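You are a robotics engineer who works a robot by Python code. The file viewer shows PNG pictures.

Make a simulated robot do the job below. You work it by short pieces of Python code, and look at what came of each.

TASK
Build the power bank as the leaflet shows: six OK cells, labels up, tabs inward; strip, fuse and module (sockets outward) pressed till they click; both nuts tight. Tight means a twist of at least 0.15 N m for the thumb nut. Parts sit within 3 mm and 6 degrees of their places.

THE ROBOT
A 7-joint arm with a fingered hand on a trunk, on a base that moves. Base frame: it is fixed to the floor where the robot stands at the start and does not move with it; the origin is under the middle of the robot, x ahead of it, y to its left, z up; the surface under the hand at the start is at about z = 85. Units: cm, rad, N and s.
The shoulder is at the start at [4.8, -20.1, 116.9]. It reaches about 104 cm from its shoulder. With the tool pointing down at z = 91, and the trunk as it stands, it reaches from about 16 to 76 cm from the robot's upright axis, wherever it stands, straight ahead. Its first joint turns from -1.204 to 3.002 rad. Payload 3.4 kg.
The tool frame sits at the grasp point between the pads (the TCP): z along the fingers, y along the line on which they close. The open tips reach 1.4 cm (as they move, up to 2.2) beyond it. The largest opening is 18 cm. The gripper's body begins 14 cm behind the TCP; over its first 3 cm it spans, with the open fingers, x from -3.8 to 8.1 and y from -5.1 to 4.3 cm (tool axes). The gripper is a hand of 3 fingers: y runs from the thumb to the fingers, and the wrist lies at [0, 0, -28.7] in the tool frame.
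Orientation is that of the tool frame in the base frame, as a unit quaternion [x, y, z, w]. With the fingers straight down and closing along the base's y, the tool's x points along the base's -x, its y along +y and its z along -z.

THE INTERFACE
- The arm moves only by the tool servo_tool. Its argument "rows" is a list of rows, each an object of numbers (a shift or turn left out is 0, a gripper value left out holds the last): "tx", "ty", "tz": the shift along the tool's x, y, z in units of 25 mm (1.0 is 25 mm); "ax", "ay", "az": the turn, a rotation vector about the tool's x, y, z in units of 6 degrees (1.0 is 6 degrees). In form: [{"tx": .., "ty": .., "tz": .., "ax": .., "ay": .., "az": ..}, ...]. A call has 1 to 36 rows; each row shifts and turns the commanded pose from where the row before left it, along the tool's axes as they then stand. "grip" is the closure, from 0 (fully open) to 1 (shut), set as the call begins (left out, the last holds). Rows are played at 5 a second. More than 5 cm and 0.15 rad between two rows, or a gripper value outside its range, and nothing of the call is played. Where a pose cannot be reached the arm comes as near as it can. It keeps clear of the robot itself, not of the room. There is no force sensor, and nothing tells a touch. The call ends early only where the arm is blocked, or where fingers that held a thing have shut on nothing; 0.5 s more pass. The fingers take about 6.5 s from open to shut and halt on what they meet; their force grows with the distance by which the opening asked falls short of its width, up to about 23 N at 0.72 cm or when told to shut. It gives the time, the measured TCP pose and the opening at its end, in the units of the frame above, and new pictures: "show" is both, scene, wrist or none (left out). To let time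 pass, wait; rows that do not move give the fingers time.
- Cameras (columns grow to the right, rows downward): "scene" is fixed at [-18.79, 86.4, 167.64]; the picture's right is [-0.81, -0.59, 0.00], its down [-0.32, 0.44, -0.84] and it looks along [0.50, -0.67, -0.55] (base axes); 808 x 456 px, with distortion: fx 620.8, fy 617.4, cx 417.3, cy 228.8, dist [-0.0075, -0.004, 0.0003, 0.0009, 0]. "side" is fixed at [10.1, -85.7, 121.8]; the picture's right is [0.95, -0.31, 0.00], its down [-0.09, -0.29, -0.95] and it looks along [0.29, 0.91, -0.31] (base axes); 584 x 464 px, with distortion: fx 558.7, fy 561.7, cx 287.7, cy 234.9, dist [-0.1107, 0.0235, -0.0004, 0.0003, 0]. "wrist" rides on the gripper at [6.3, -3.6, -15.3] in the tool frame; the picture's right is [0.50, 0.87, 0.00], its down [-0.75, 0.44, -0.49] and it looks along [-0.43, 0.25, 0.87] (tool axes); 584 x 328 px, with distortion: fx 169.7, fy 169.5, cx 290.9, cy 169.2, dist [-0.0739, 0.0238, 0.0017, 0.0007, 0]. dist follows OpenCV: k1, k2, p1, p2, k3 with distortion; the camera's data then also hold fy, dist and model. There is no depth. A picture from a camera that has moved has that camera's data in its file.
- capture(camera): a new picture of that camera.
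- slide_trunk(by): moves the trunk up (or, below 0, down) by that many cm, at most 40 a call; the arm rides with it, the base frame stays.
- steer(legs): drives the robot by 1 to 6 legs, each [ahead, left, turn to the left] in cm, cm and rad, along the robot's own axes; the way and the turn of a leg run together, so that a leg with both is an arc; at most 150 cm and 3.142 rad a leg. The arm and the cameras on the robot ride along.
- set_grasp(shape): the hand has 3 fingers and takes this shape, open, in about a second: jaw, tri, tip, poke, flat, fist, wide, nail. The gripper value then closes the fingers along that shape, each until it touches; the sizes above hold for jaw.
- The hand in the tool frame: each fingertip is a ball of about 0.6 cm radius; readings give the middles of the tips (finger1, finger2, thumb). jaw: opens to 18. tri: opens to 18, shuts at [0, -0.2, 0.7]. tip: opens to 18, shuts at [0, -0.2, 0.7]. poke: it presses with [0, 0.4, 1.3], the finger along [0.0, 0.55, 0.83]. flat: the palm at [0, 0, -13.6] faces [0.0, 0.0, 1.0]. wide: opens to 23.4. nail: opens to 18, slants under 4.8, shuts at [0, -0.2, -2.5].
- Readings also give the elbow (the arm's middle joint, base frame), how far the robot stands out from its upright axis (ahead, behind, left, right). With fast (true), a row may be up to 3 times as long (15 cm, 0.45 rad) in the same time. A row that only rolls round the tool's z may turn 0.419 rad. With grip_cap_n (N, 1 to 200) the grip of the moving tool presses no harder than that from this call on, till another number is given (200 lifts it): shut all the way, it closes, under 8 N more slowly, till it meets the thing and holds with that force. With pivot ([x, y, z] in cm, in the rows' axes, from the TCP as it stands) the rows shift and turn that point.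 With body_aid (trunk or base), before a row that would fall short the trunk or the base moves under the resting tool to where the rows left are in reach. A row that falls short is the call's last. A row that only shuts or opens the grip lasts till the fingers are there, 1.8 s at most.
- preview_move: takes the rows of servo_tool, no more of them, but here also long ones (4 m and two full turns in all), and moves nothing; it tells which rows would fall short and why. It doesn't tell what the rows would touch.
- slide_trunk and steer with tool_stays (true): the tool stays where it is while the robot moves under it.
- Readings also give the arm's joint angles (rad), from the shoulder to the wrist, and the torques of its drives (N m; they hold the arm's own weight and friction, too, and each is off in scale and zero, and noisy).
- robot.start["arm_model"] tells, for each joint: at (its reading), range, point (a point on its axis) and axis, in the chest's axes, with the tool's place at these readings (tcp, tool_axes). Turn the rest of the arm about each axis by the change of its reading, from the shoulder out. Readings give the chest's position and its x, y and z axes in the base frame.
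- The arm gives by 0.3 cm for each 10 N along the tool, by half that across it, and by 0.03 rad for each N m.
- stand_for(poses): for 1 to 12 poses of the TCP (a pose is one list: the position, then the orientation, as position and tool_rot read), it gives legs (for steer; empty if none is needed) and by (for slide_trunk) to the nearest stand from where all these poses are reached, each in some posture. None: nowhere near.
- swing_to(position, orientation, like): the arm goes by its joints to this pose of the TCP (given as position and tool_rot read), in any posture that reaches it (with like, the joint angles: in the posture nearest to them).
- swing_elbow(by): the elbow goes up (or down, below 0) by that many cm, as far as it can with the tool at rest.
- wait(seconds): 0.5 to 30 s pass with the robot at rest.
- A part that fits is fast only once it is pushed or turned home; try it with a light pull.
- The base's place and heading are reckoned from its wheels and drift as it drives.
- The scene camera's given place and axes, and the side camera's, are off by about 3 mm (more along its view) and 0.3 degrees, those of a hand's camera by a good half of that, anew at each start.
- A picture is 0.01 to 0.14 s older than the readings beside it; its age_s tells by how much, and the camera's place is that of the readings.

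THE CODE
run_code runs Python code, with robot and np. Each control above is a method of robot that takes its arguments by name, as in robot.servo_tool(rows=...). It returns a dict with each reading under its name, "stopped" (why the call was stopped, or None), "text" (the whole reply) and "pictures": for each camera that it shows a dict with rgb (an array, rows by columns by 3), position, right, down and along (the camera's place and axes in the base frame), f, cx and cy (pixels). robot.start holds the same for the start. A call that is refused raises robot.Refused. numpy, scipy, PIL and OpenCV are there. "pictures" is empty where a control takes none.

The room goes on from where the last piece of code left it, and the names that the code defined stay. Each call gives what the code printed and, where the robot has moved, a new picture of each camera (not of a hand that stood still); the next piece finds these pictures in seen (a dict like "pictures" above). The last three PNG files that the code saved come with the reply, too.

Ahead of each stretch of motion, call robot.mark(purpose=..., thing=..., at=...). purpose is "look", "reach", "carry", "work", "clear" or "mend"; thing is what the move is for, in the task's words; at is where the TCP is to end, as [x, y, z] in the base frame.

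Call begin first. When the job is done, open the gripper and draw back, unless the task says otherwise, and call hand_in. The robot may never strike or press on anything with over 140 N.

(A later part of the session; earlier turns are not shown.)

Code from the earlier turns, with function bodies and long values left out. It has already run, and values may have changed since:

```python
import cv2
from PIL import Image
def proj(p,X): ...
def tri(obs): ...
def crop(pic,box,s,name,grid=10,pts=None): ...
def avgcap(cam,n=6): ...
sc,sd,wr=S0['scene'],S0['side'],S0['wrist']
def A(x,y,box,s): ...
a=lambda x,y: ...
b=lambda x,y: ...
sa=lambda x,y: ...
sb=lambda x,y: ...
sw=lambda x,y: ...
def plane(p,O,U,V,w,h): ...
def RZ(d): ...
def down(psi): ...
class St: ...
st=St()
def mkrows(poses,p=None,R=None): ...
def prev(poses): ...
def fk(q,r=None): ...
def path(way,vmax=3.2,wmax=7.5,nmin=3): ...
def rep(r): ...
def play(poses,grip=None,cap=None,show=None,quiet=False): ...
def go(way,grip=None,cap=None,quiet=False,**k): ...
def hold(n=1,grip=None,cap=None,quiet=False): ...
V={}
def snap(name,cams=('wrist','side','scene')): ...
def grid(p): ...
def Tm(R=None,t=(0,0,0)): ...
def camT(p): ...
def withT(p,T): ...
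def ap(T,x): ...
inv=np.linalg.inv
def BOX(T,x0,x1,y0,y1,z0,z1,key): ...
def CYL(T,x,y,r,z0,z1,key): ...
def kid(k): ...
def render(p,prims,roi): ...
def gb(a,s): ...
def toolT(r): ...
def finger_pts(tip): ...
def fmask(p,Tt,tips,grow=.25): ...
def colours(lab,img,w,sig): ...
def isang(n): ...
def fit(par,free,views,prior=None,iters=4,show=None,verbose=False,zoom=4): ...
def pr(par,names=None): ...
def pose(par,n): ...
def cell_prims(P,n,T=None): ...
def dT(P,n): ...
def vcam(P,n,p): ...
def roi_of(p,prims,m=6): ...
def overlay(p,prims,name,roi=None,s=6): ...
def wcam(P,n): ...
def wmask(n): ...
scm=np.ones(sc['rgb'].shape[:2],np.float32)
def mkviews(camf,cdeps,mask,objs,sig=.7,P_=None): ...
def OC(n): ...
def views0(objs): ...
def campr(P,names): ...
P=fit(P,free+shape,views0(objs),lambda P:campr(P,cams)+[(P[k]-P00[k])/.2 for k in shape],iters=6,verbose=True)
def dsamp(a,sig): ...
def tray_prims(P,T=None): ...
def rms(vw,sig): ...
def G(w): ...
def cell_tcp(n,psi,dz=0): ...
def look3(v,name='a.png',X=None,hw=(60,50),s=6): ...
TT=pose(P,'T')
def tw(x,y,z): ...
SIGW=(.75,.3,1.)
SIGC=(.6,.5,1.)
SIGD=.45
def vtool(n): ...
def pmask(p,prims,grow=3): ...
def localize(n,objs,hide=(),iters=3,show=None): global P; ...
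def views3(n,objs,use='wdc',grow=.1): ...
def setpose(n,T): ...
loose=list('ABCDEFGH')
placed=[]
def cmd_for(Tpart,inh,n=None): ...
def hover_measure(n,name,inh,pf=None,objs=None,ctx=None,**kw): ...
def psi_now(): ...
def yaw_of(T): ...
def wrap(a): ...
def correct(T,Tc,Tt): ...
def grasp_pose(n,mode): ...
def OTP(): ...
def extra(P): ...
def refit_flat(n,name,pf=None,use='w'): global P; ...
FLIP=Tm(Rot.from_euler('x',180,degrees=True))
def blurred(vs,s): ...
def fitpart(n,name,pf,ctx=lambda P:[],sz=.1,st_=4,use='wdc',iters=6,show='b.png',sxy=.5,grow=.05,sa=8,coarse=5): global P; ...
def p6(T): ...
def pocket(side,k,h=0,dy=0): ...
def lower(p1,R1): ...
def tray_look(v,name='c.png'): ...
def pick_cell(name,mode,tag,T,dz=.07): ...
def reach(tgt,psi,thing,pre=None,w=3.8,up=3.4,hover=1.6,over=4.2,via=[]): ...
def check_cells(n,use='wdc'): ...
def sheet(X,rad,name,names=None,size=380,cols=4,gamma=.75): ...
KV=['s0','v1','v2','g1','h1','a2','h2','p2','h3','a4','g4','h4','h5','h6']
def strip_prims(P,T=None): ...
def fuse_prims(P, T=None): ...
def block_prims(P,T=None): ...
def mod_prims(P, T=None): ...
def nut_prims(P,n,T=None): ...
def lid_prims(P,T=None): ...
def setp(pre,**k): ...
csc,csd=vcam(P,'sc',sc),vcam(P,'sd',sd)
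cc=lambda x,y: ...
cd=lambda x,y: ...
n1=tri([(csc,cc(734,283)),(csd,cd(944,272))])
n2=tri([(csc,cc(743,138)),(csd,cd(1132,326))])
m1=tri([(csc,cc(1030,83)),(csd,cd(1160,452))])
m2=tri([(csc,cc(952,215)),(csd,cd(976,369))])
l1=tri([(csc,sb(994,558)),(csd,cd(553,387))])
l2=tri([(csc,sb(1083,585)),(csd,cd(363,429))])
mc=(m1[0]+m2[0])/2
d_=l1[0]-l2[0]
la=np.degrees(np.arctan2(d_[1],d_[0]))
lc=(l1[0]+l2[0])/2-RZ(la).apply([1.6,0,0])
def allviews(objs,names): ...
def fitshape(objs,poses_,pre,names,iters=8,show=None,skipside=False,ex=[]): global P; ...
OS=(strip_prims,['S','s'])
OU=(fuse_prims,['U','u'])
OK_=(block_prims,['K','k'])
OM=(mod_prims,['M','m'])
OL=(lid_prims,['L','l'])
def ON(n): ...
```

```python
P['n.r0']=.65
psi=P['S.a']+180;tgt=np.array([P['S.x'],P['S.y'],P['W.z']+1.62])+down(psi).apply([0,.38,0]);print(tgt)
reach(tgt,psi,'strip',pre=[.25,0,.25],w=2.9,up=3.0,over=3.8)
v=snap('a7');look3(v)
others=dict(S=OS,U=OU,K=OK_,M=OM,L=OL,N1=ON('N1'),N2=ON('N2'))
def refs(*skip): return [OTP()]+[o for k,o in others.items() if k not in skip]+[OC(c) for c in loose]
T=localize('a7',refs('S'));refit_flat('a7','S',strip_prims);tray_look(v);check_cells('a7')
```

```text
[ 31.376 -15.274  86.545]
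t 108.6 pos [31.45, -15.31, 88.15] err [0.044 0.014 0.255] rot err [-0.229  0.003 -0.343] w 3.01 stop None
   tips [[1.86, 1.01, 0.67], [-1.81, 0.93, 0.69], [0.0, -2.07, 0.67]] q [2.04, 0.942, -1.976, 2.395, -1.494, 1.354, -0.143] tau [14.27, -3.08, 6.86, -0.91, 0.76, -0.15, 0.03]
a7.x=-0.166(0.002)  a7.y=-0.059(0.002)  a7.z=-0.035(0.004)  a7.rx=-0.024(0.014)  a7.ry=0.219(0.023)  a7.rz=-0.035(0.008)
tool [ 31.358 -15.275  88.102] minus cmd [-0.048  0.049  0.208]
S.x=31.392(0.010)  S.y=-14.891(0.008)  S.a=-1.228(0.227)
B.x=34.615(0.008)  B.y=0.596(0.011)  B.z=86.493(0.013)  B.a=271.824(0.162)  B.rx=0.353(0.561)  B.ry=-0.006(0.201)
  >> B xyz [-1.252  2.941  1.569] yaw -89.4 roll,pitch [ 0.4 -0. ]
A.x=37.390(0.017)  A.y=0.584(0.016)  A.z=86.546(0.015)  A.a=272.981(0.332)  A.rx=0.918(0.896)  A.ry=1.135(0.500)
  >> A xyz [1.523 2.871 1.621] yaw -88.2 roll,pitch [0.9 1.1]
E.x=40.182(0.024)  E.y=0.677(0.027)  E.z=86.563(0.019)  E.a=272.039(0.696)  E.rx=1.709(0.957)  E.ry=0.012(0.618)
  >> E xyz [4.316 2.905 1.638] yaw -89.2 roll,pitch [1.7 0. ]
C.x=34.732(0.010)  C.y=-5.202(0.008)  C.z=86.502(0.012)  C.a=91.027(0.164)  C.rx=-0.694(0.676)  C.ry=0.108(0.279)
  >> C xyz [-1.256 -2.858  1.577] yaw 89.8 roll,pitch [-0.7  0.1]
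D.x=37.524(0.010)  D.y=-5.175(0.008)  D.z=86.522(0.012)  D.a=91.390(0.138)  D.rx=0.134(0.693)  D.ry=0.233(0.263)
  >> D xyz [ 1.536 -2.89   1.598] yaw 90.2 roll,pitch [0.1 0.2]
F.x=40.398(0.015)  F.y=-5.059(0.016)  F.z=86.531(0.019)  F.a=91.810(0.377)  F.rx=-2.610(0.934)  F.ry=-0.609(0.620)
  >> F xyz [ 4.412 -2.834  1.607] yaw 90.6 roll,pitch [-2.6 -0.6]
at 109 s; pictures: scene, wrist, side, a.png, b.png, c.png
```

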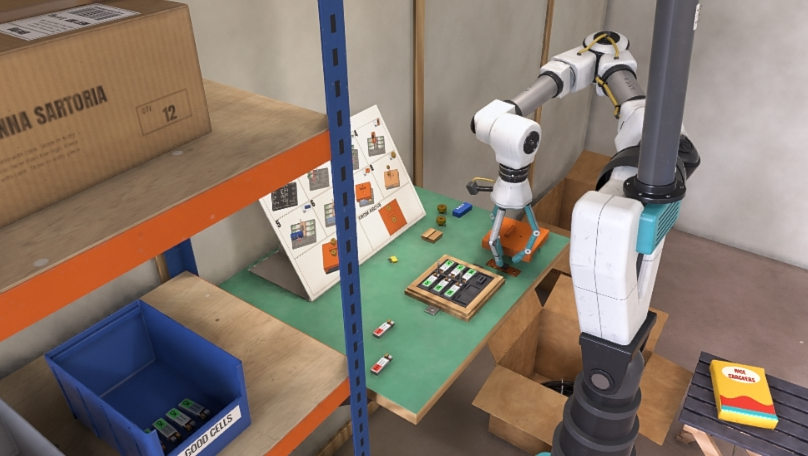

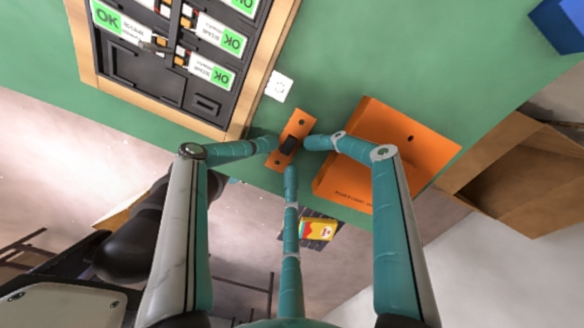

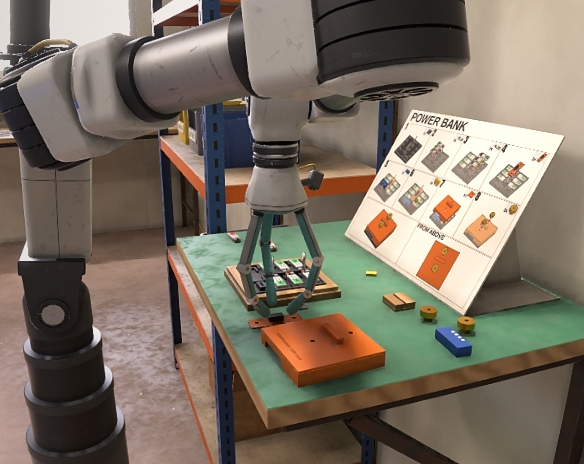

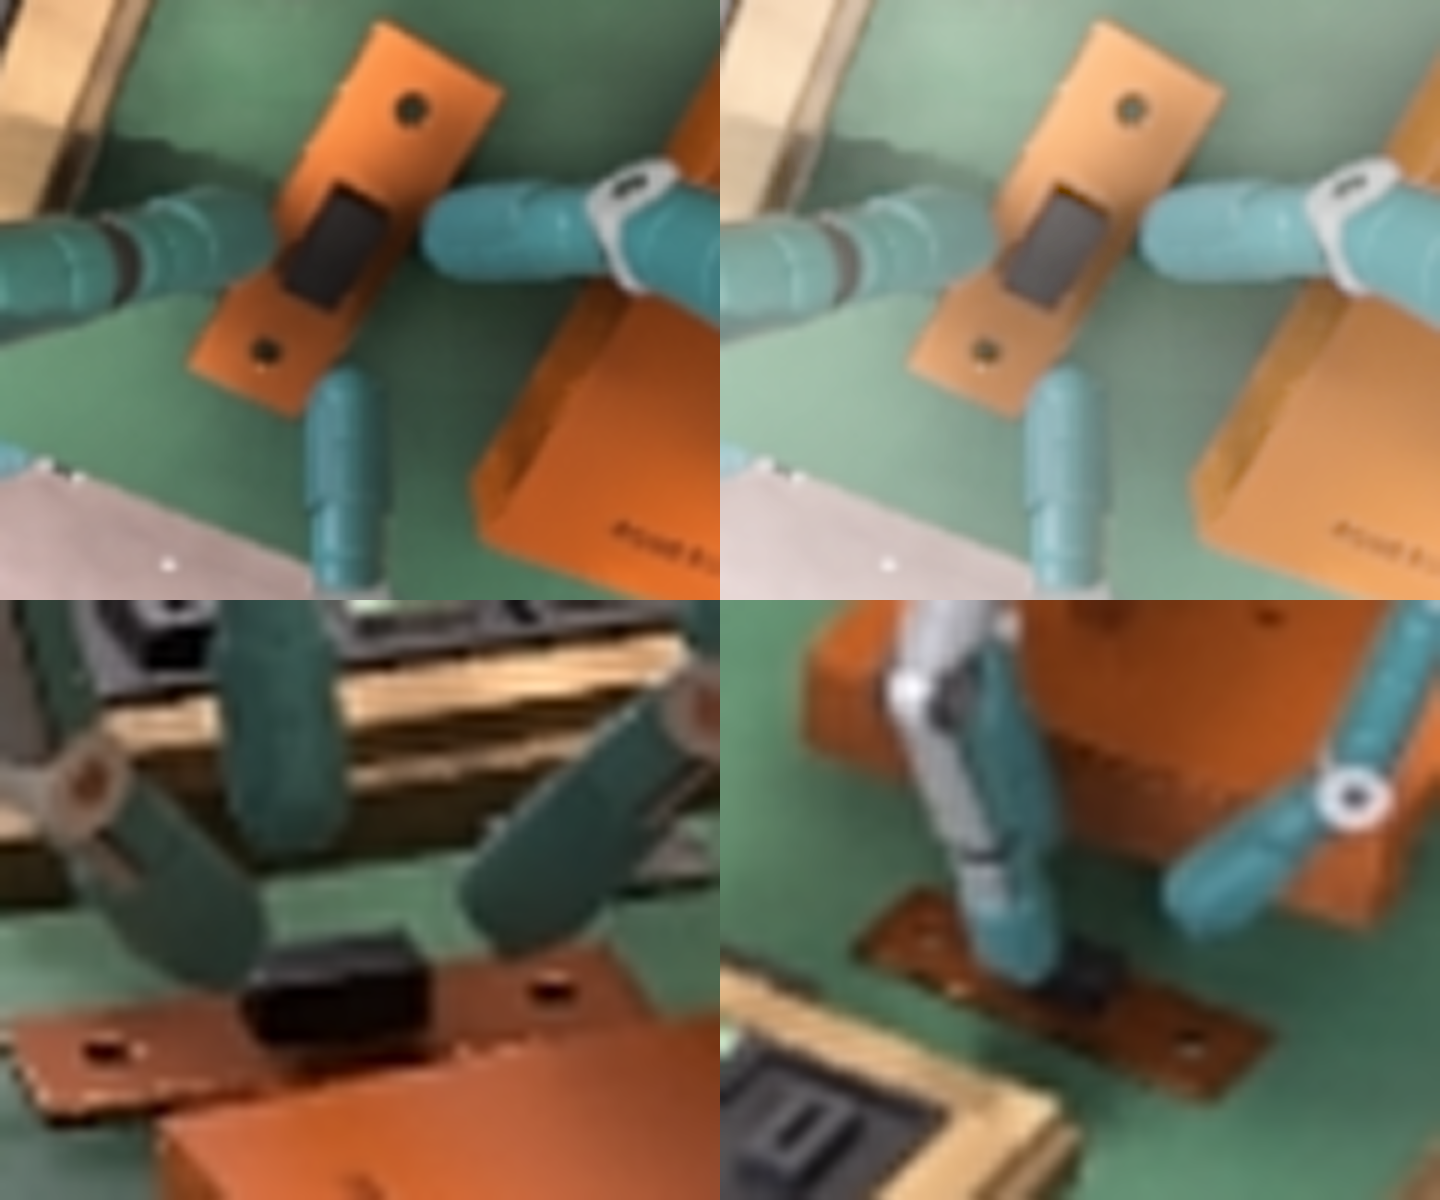

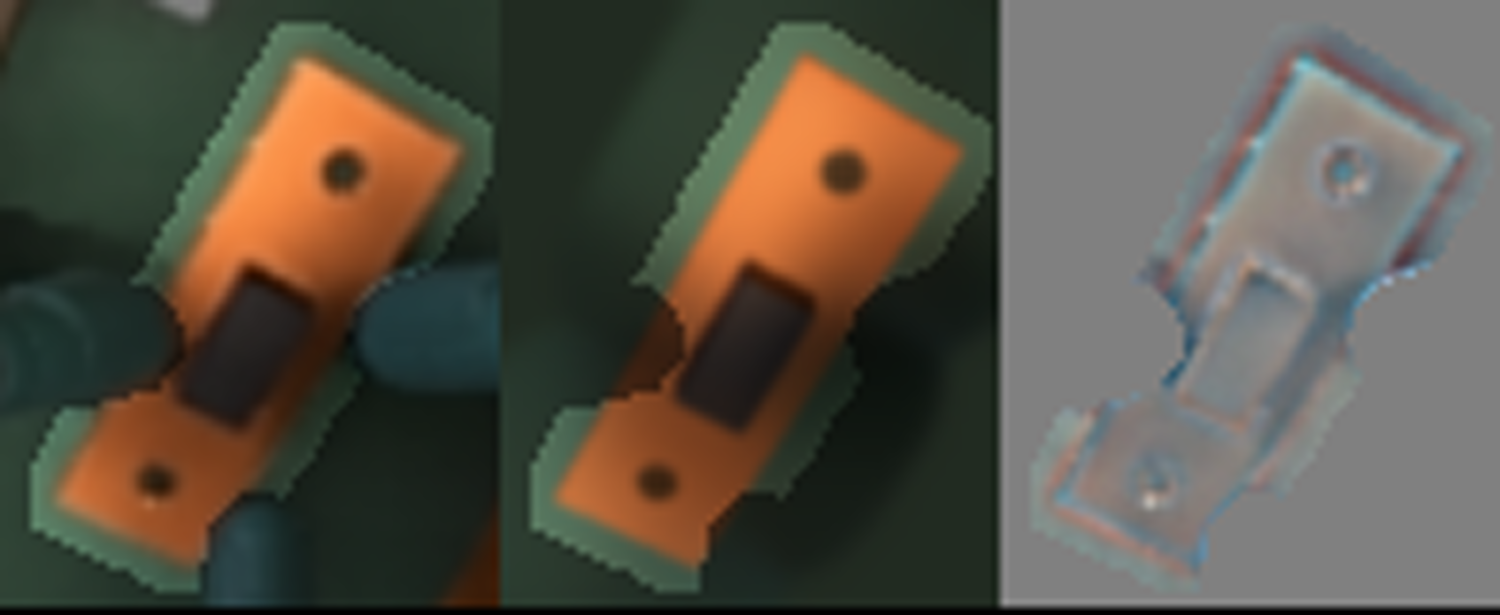

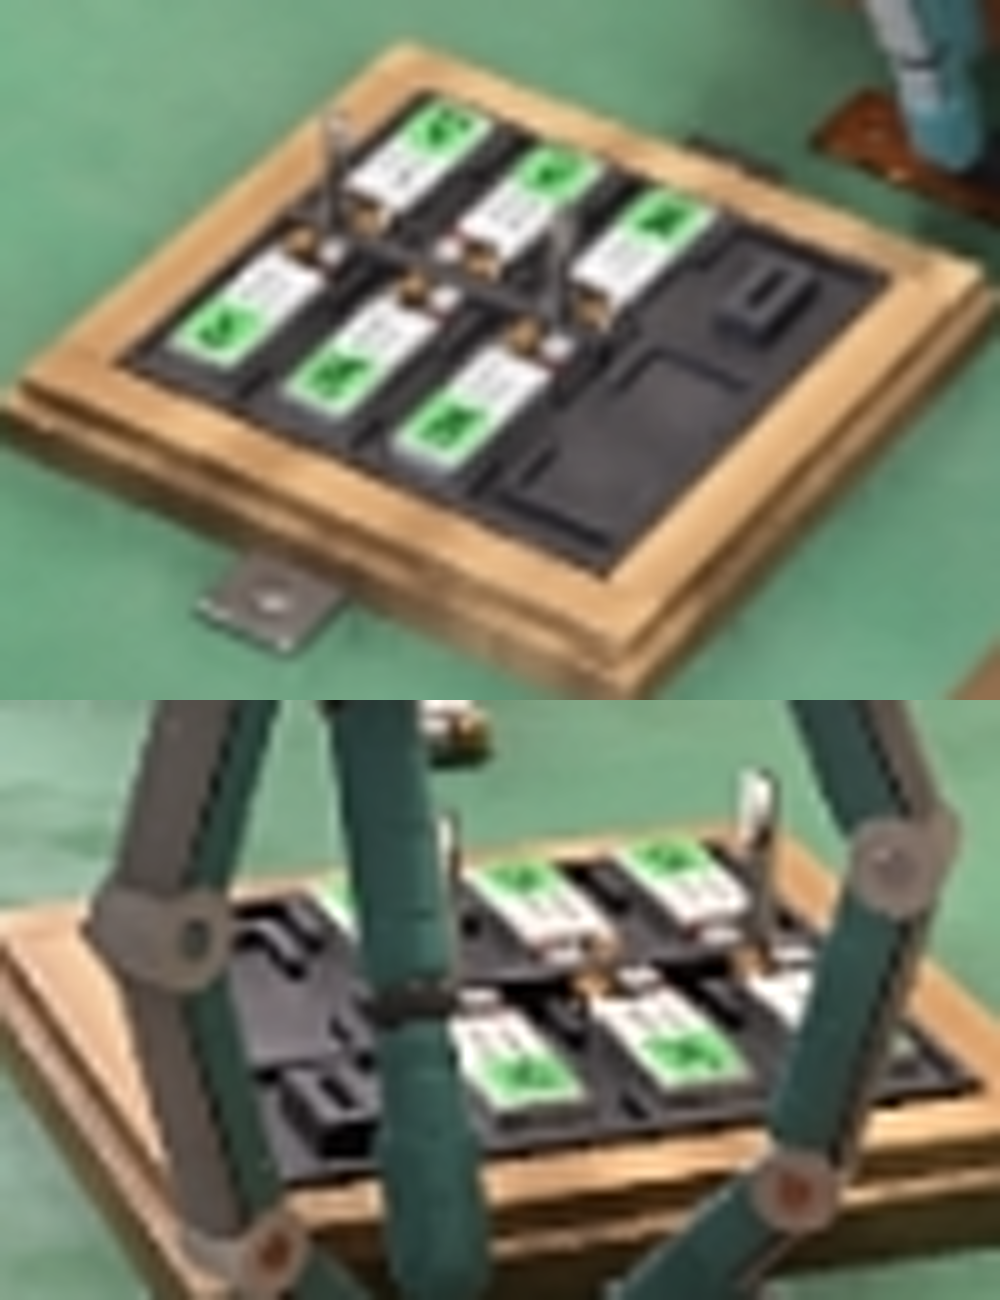

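```python
psi=P['S.a']+180;tgt=np.array([P['S.x'],P['S.y'],P['W.z']+1.60])+down(psi).apply([0,.38,0]);off=T[:3,3]-st.p
go([(tgt-off,down(psi))],vmax=.9);hold(1,grip=1,cap=7)
v=snap('g7');look3(v);Tg=localize('g7',refs('S'))
setpose('S',pose(P,'S'));Tc=fitpart('g7','S',strip_prims,sz=.1,use='wc',iters=10);inh=inv(Tg)@Tc;print('in hand',p6(inh@FLIP))
```

```text
t 109.8 pos [31.5, -15.31, 86.72] err [0.068 0.01  0.403] rot err [-0.23  -0.112 -0.376] w 3.03 stop None
   tips [[1.86, 1.01, 0.67], [-1.81, 0.93, 0.69], [0.0, -2.07, 0.67]] q [2.007, 0.934, -1.99, 2.393, -1.538, 1.337, -0.131] tau [12.81, -2.01, 6.63, -0.9, 0.53, -0.28, -0.13]
t 112.1 pos [31.41, -15.31, 86.65] err [-0.022  0.01   0.333] rot err [-0.116 -0.113 -0.376] w 1.58 stop None
   tips [[0.51, 0.54, 0.62], [-0.77, 0.57, 0.39], [0.08, -1.39, 0.55]] q [2.007, 0.937, -1.99, 2.393, -1.539, 1.335, -0.133] tau [12.97, -1.47, 6.54, -0.46, 0.92, -0.16, -0.17]
g7.x=-0.171(0.002)  g7.y=0.041(0.002)  g7.z=0.063(0.004)  g7.rx=0.042(0.014)  g7.ry=0.267(0.024)  g7.rz=-0.012(0.010)
tool [ 31.492 -15.252  86.598] minus cmd [0.06  0.069 0.281]
S.x=31.187(0.016)  S.y=-14.831(0.015)  S.z=84.878(0.035)  S.a=358.056(0.283)  S.rx=0.601(1.387)  S.ry=0.643(0.568)
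in hand xyz [-0.31  -0.414  1.72 ] yaw 0.5 roll,pitch [ 0.7 -0.5]
at 112 s; pictures: scene, wrist, side, a.png, b.png
```

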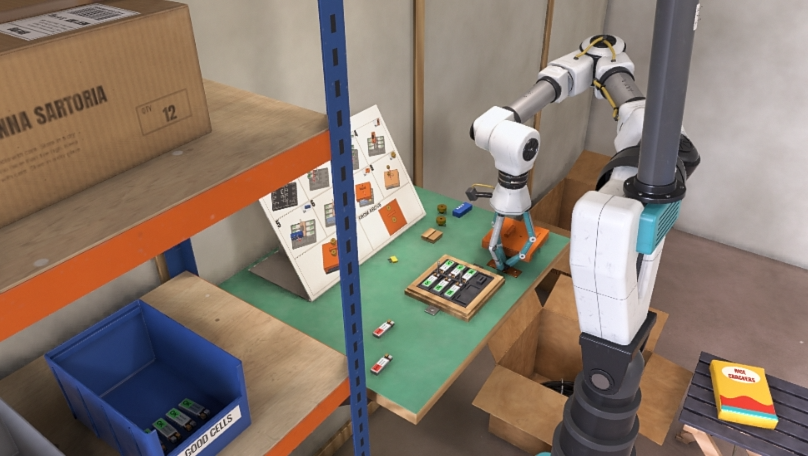

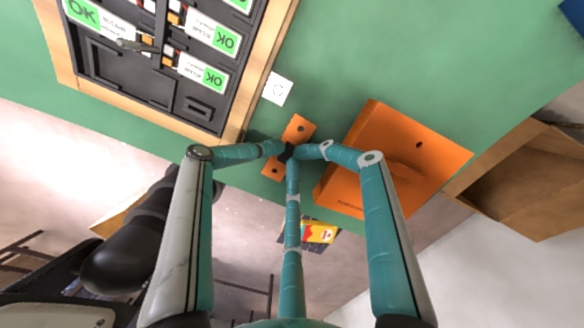

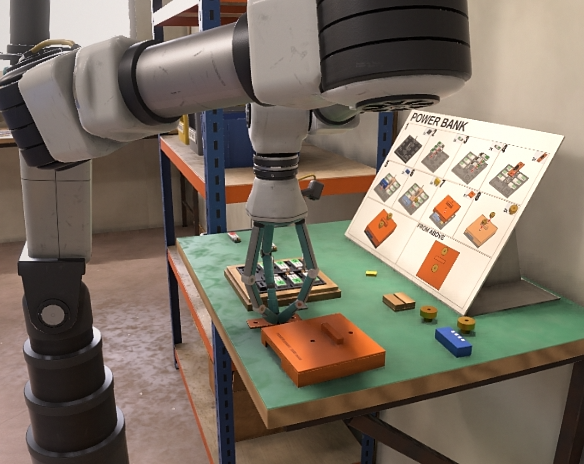

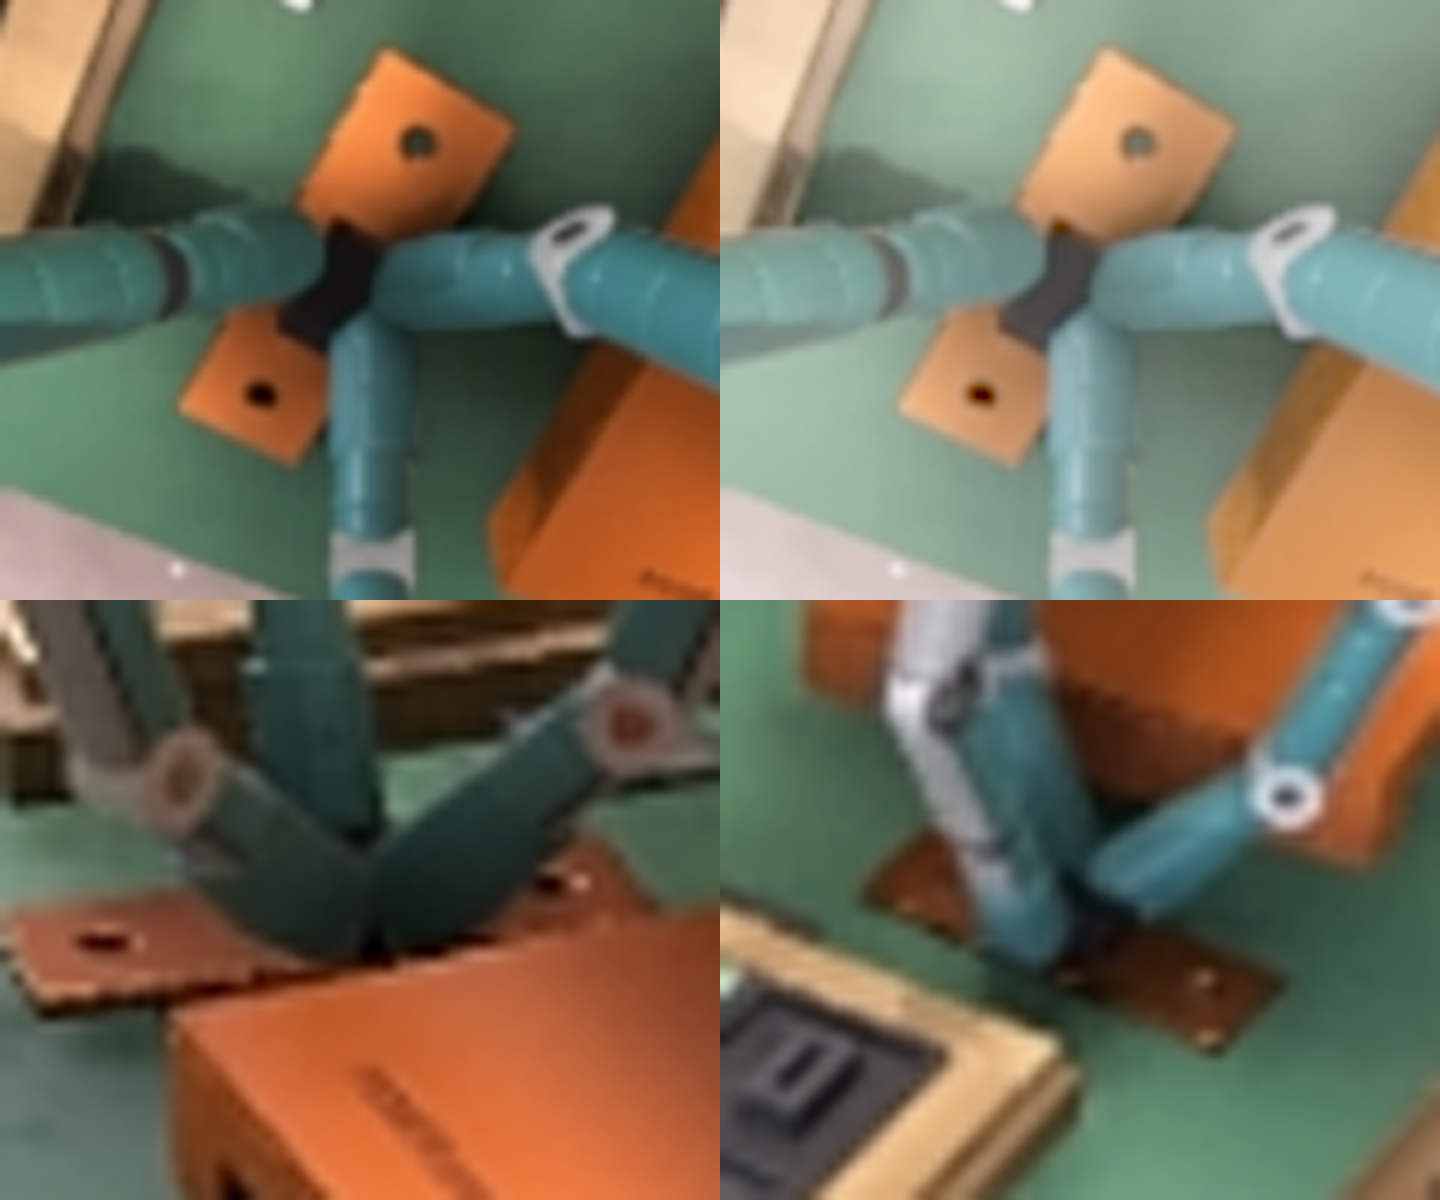

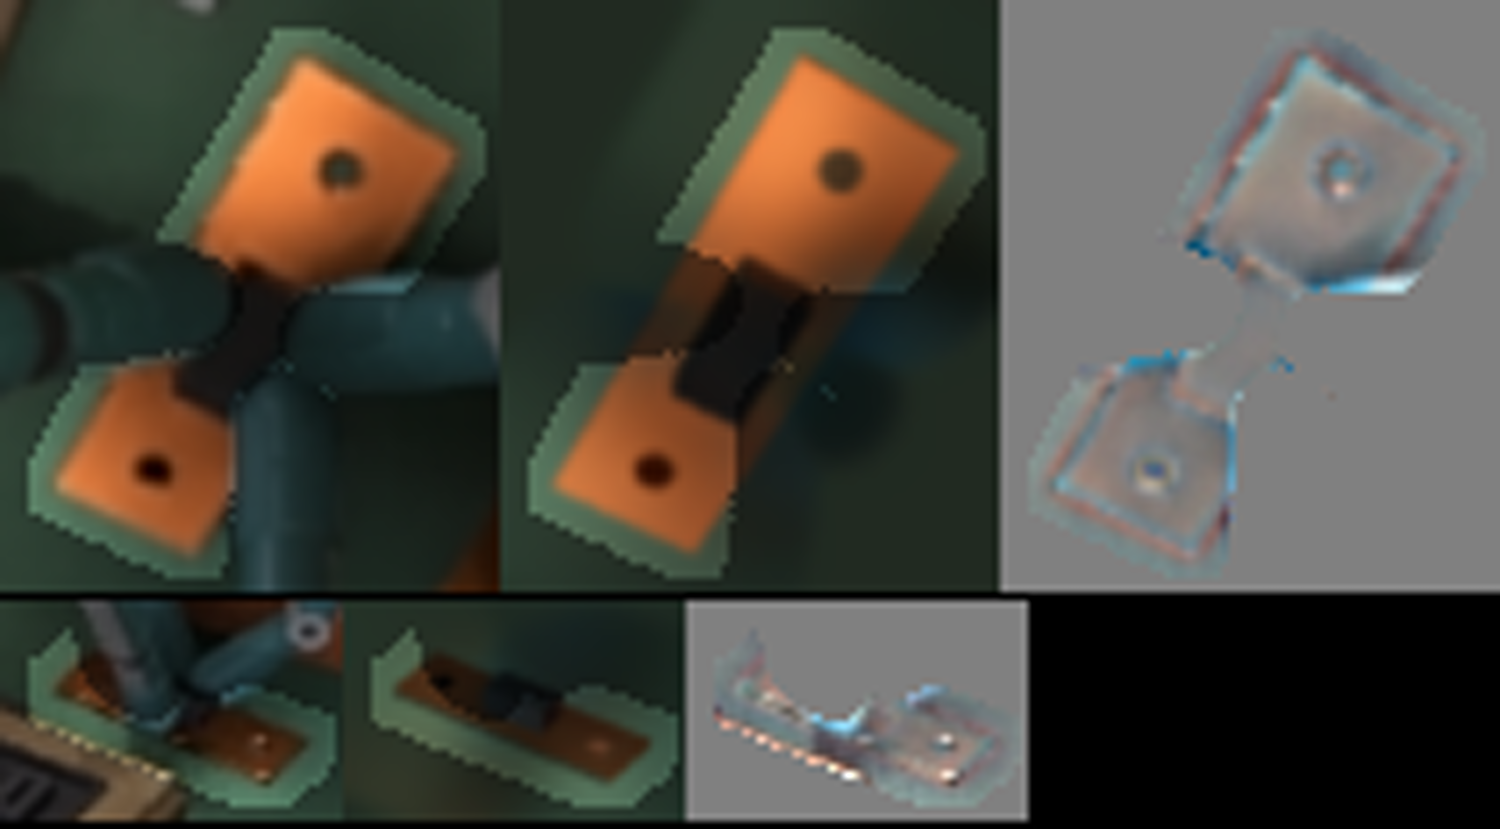

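```python
play([(st.p+[-.03,0,-.15],st.R),(st.p+[-.06,0,-.3],st.R),(st.p+[-.06,0,-.33],st.R)],grip=1,cap=2)
hold(1,grip=1,cap=6)
v=snap('g7b');look3(v);Tg=localize('g7b',refs('S'))
Tc=fitpart('g7b','S',strip_prims,sz=.1,use='wc',iters=10);inh=inv(Tg)@Tc;print('in hand',p6(inh@FLIP))
```

```text
t 113.3 pos [31.4, -15.27, 86.62] err [0.028 0.05  0.633] rot err [ 0.113 -0.116  0.082] w 1.63 stop None
   tips [[0.46, 0.67, 0.57], [-0.79, 0.67, 0.56], [0.08, -1.39, 0.55]] q [2.004, 0.942, -1.988, 2.395, -1.543, 1.332, -0.141] tau [11.04, -2.56, 4.47, 0.7, 0.59, -0.12, -0.02]
t 113.9 pos [31.58, -15.21, 86.65] err [0.208 0.11  0.663] rot err [ 0.228 -0.117  0.082] w 1.51 stop None
   tips [[0.46, 0.67, 0.57], [-0.6, 0.63, 0.53], [0.08, -1.39, 0.55]] q [2.004, 0.944, -1.988, 2.395, -1.543, 1.332, -0.143] tau [10.78, -2.36, 4.47, 0.56, 0.61, 0.14, -0.12]
g7b.x=-0.154(0.002)  g7b.y=0.114(0.002)  g7b.z=-0.027(0.004)  g7b.rx=-0.042(0.014)  g7b.ry=0.161(0.023)  g7b.rz=-0.077(0.011)
tool [ 31.478 -15.18   86.571] minus cmd [0.106 0.14  0.584]
S.x=31.175(0.019)  S.y=-14.818(0.014)  S.z=84.878(0.038)  S.a=358.064(0.307)  S.rx=1.010(1.452)  S.ry=0.256(0.624)
in hand xyz [-0.31  -0.347  1.695] yaw 0.8 roll,pitch [ 0.7 -0.3]
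at 114 s; pictures: scene, wrist, side, a.png, b.png
```

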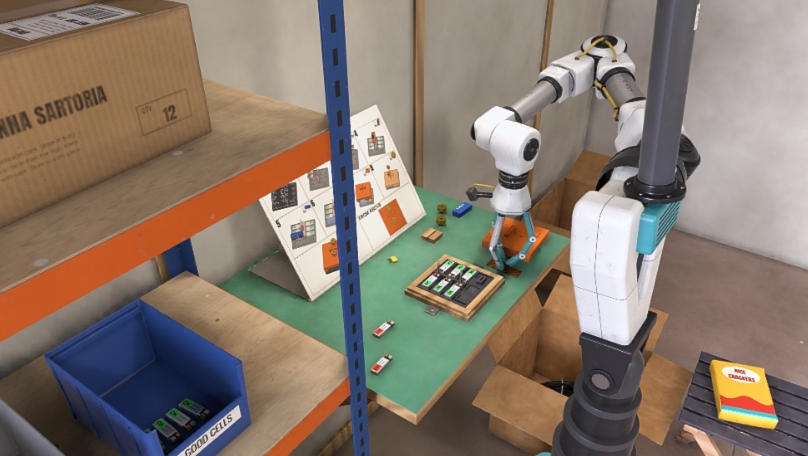

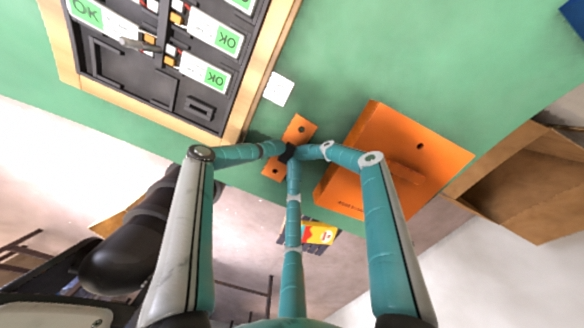

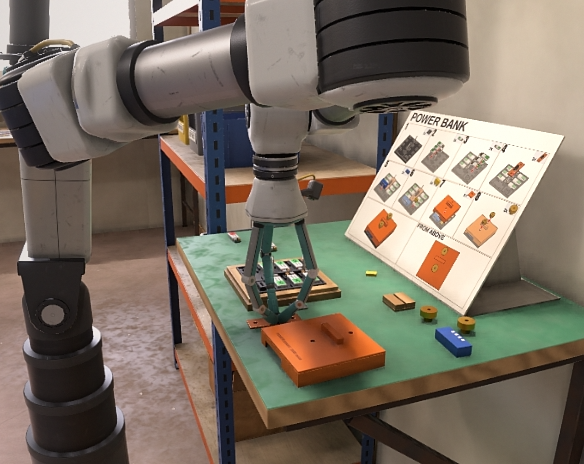

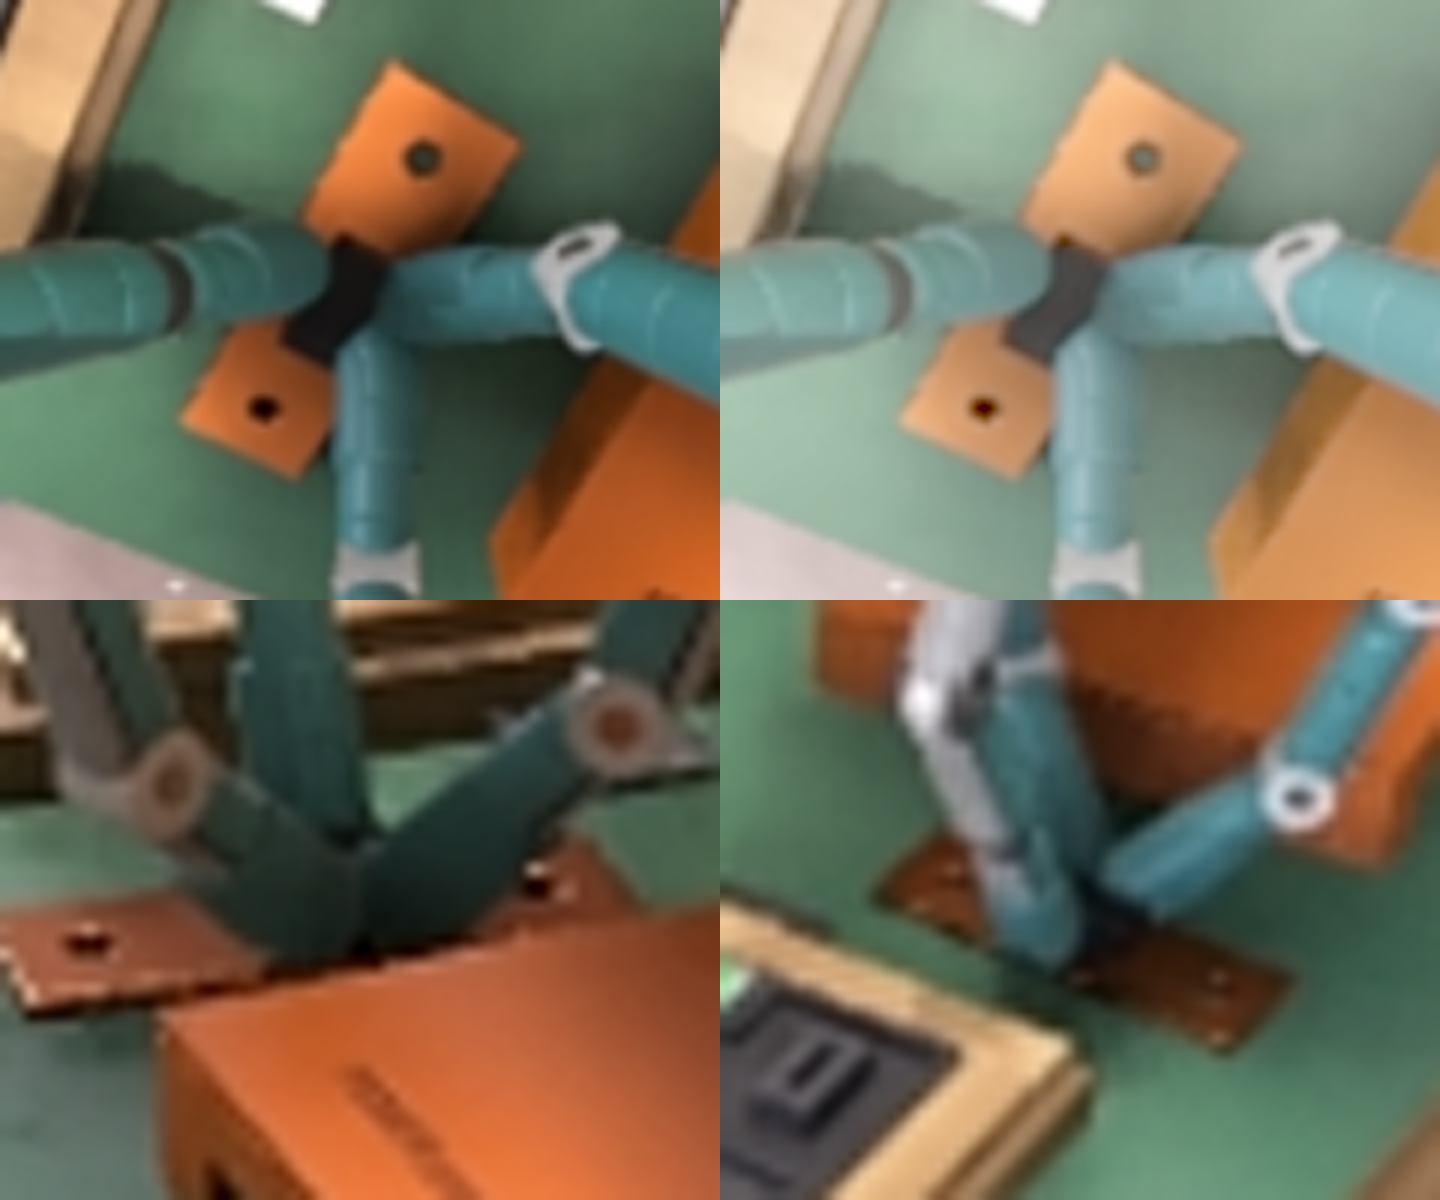

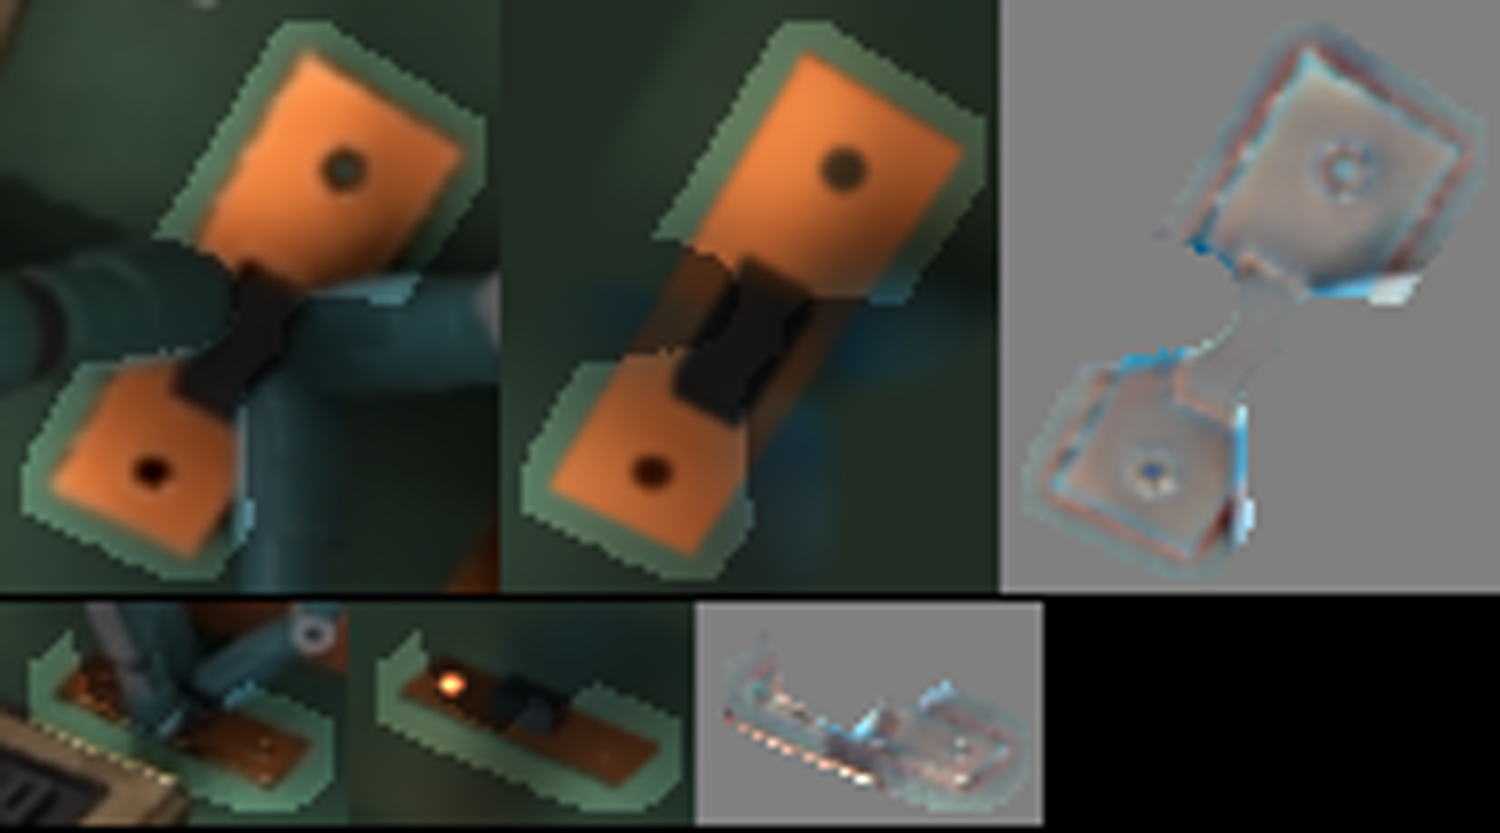

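```python
def strip_seat(z): return TT@Tm(None,[1.61,0,z])
tp,psi=cmd_for(strip_seat(5.38+.55),inh);print(tp,psi)
robot.mark(purpose='carry',thing='strip',at=(tp-[0,0,3.45]).tolist())
go([(st.p+[0,0,1.3],st.R)],vmax=.6)
v=snap('l7');look3(v);T,Tc,inh=hover_measure('l7','S',inh,pf=strip_prims,objs=refs('S'),ctx=lid_prims,st_=8,sz=.2,iters=10)
```

```text
[37.86  -2.619 92.55 ] 182.0465889910116
t 115.4 pos [31.47, -15.36, 87.53] err [ 0.098 -0.04   0.243] rot err [-0.115  0.001  0.082] w 1.53 stop None
   tips [[0.37, 0.67, 0.6], [-0.6, 0.63, 0.53], [0.08, -1.39, 0.55]] q [2.035, 0.939, -1.995, 2.396, -1.515, 1.335, -0.147] tau [14.64, -3.0, 7.59, -0.66, 1.0, -0.04, 0.0]
l7.x=-0.151(0.003)  l7.y=0.028(0.002)  l7.z=-0.022(0.005)  l7.rx=0.019(0.015)  l7.ry=0.313(0.025)  l7.rz=-0.118(0.011)
tool [ 31.356 -15.256  87.437] minus cmd [-0.016  0.064  0.15 ]
S.x=31.047(0.013)  S.y=-14.874(0.013)  S.z=85.701(0.021)  S.a=358.214(0.282)  S.rx=-0.329(1.083)  S.ry=-0.668(0.424)
in hand xyz [-0.31  -0.375  1.737] yaw 0.8 roll,pitch [-0.4  0.8]
in tray xyz [ -5.144 -12.45    0.777] yaw -3.0 roll,pitch [-0.3 -0.7]
at 115 s; pictures: scene, wrist, side, a.png, b.png
```

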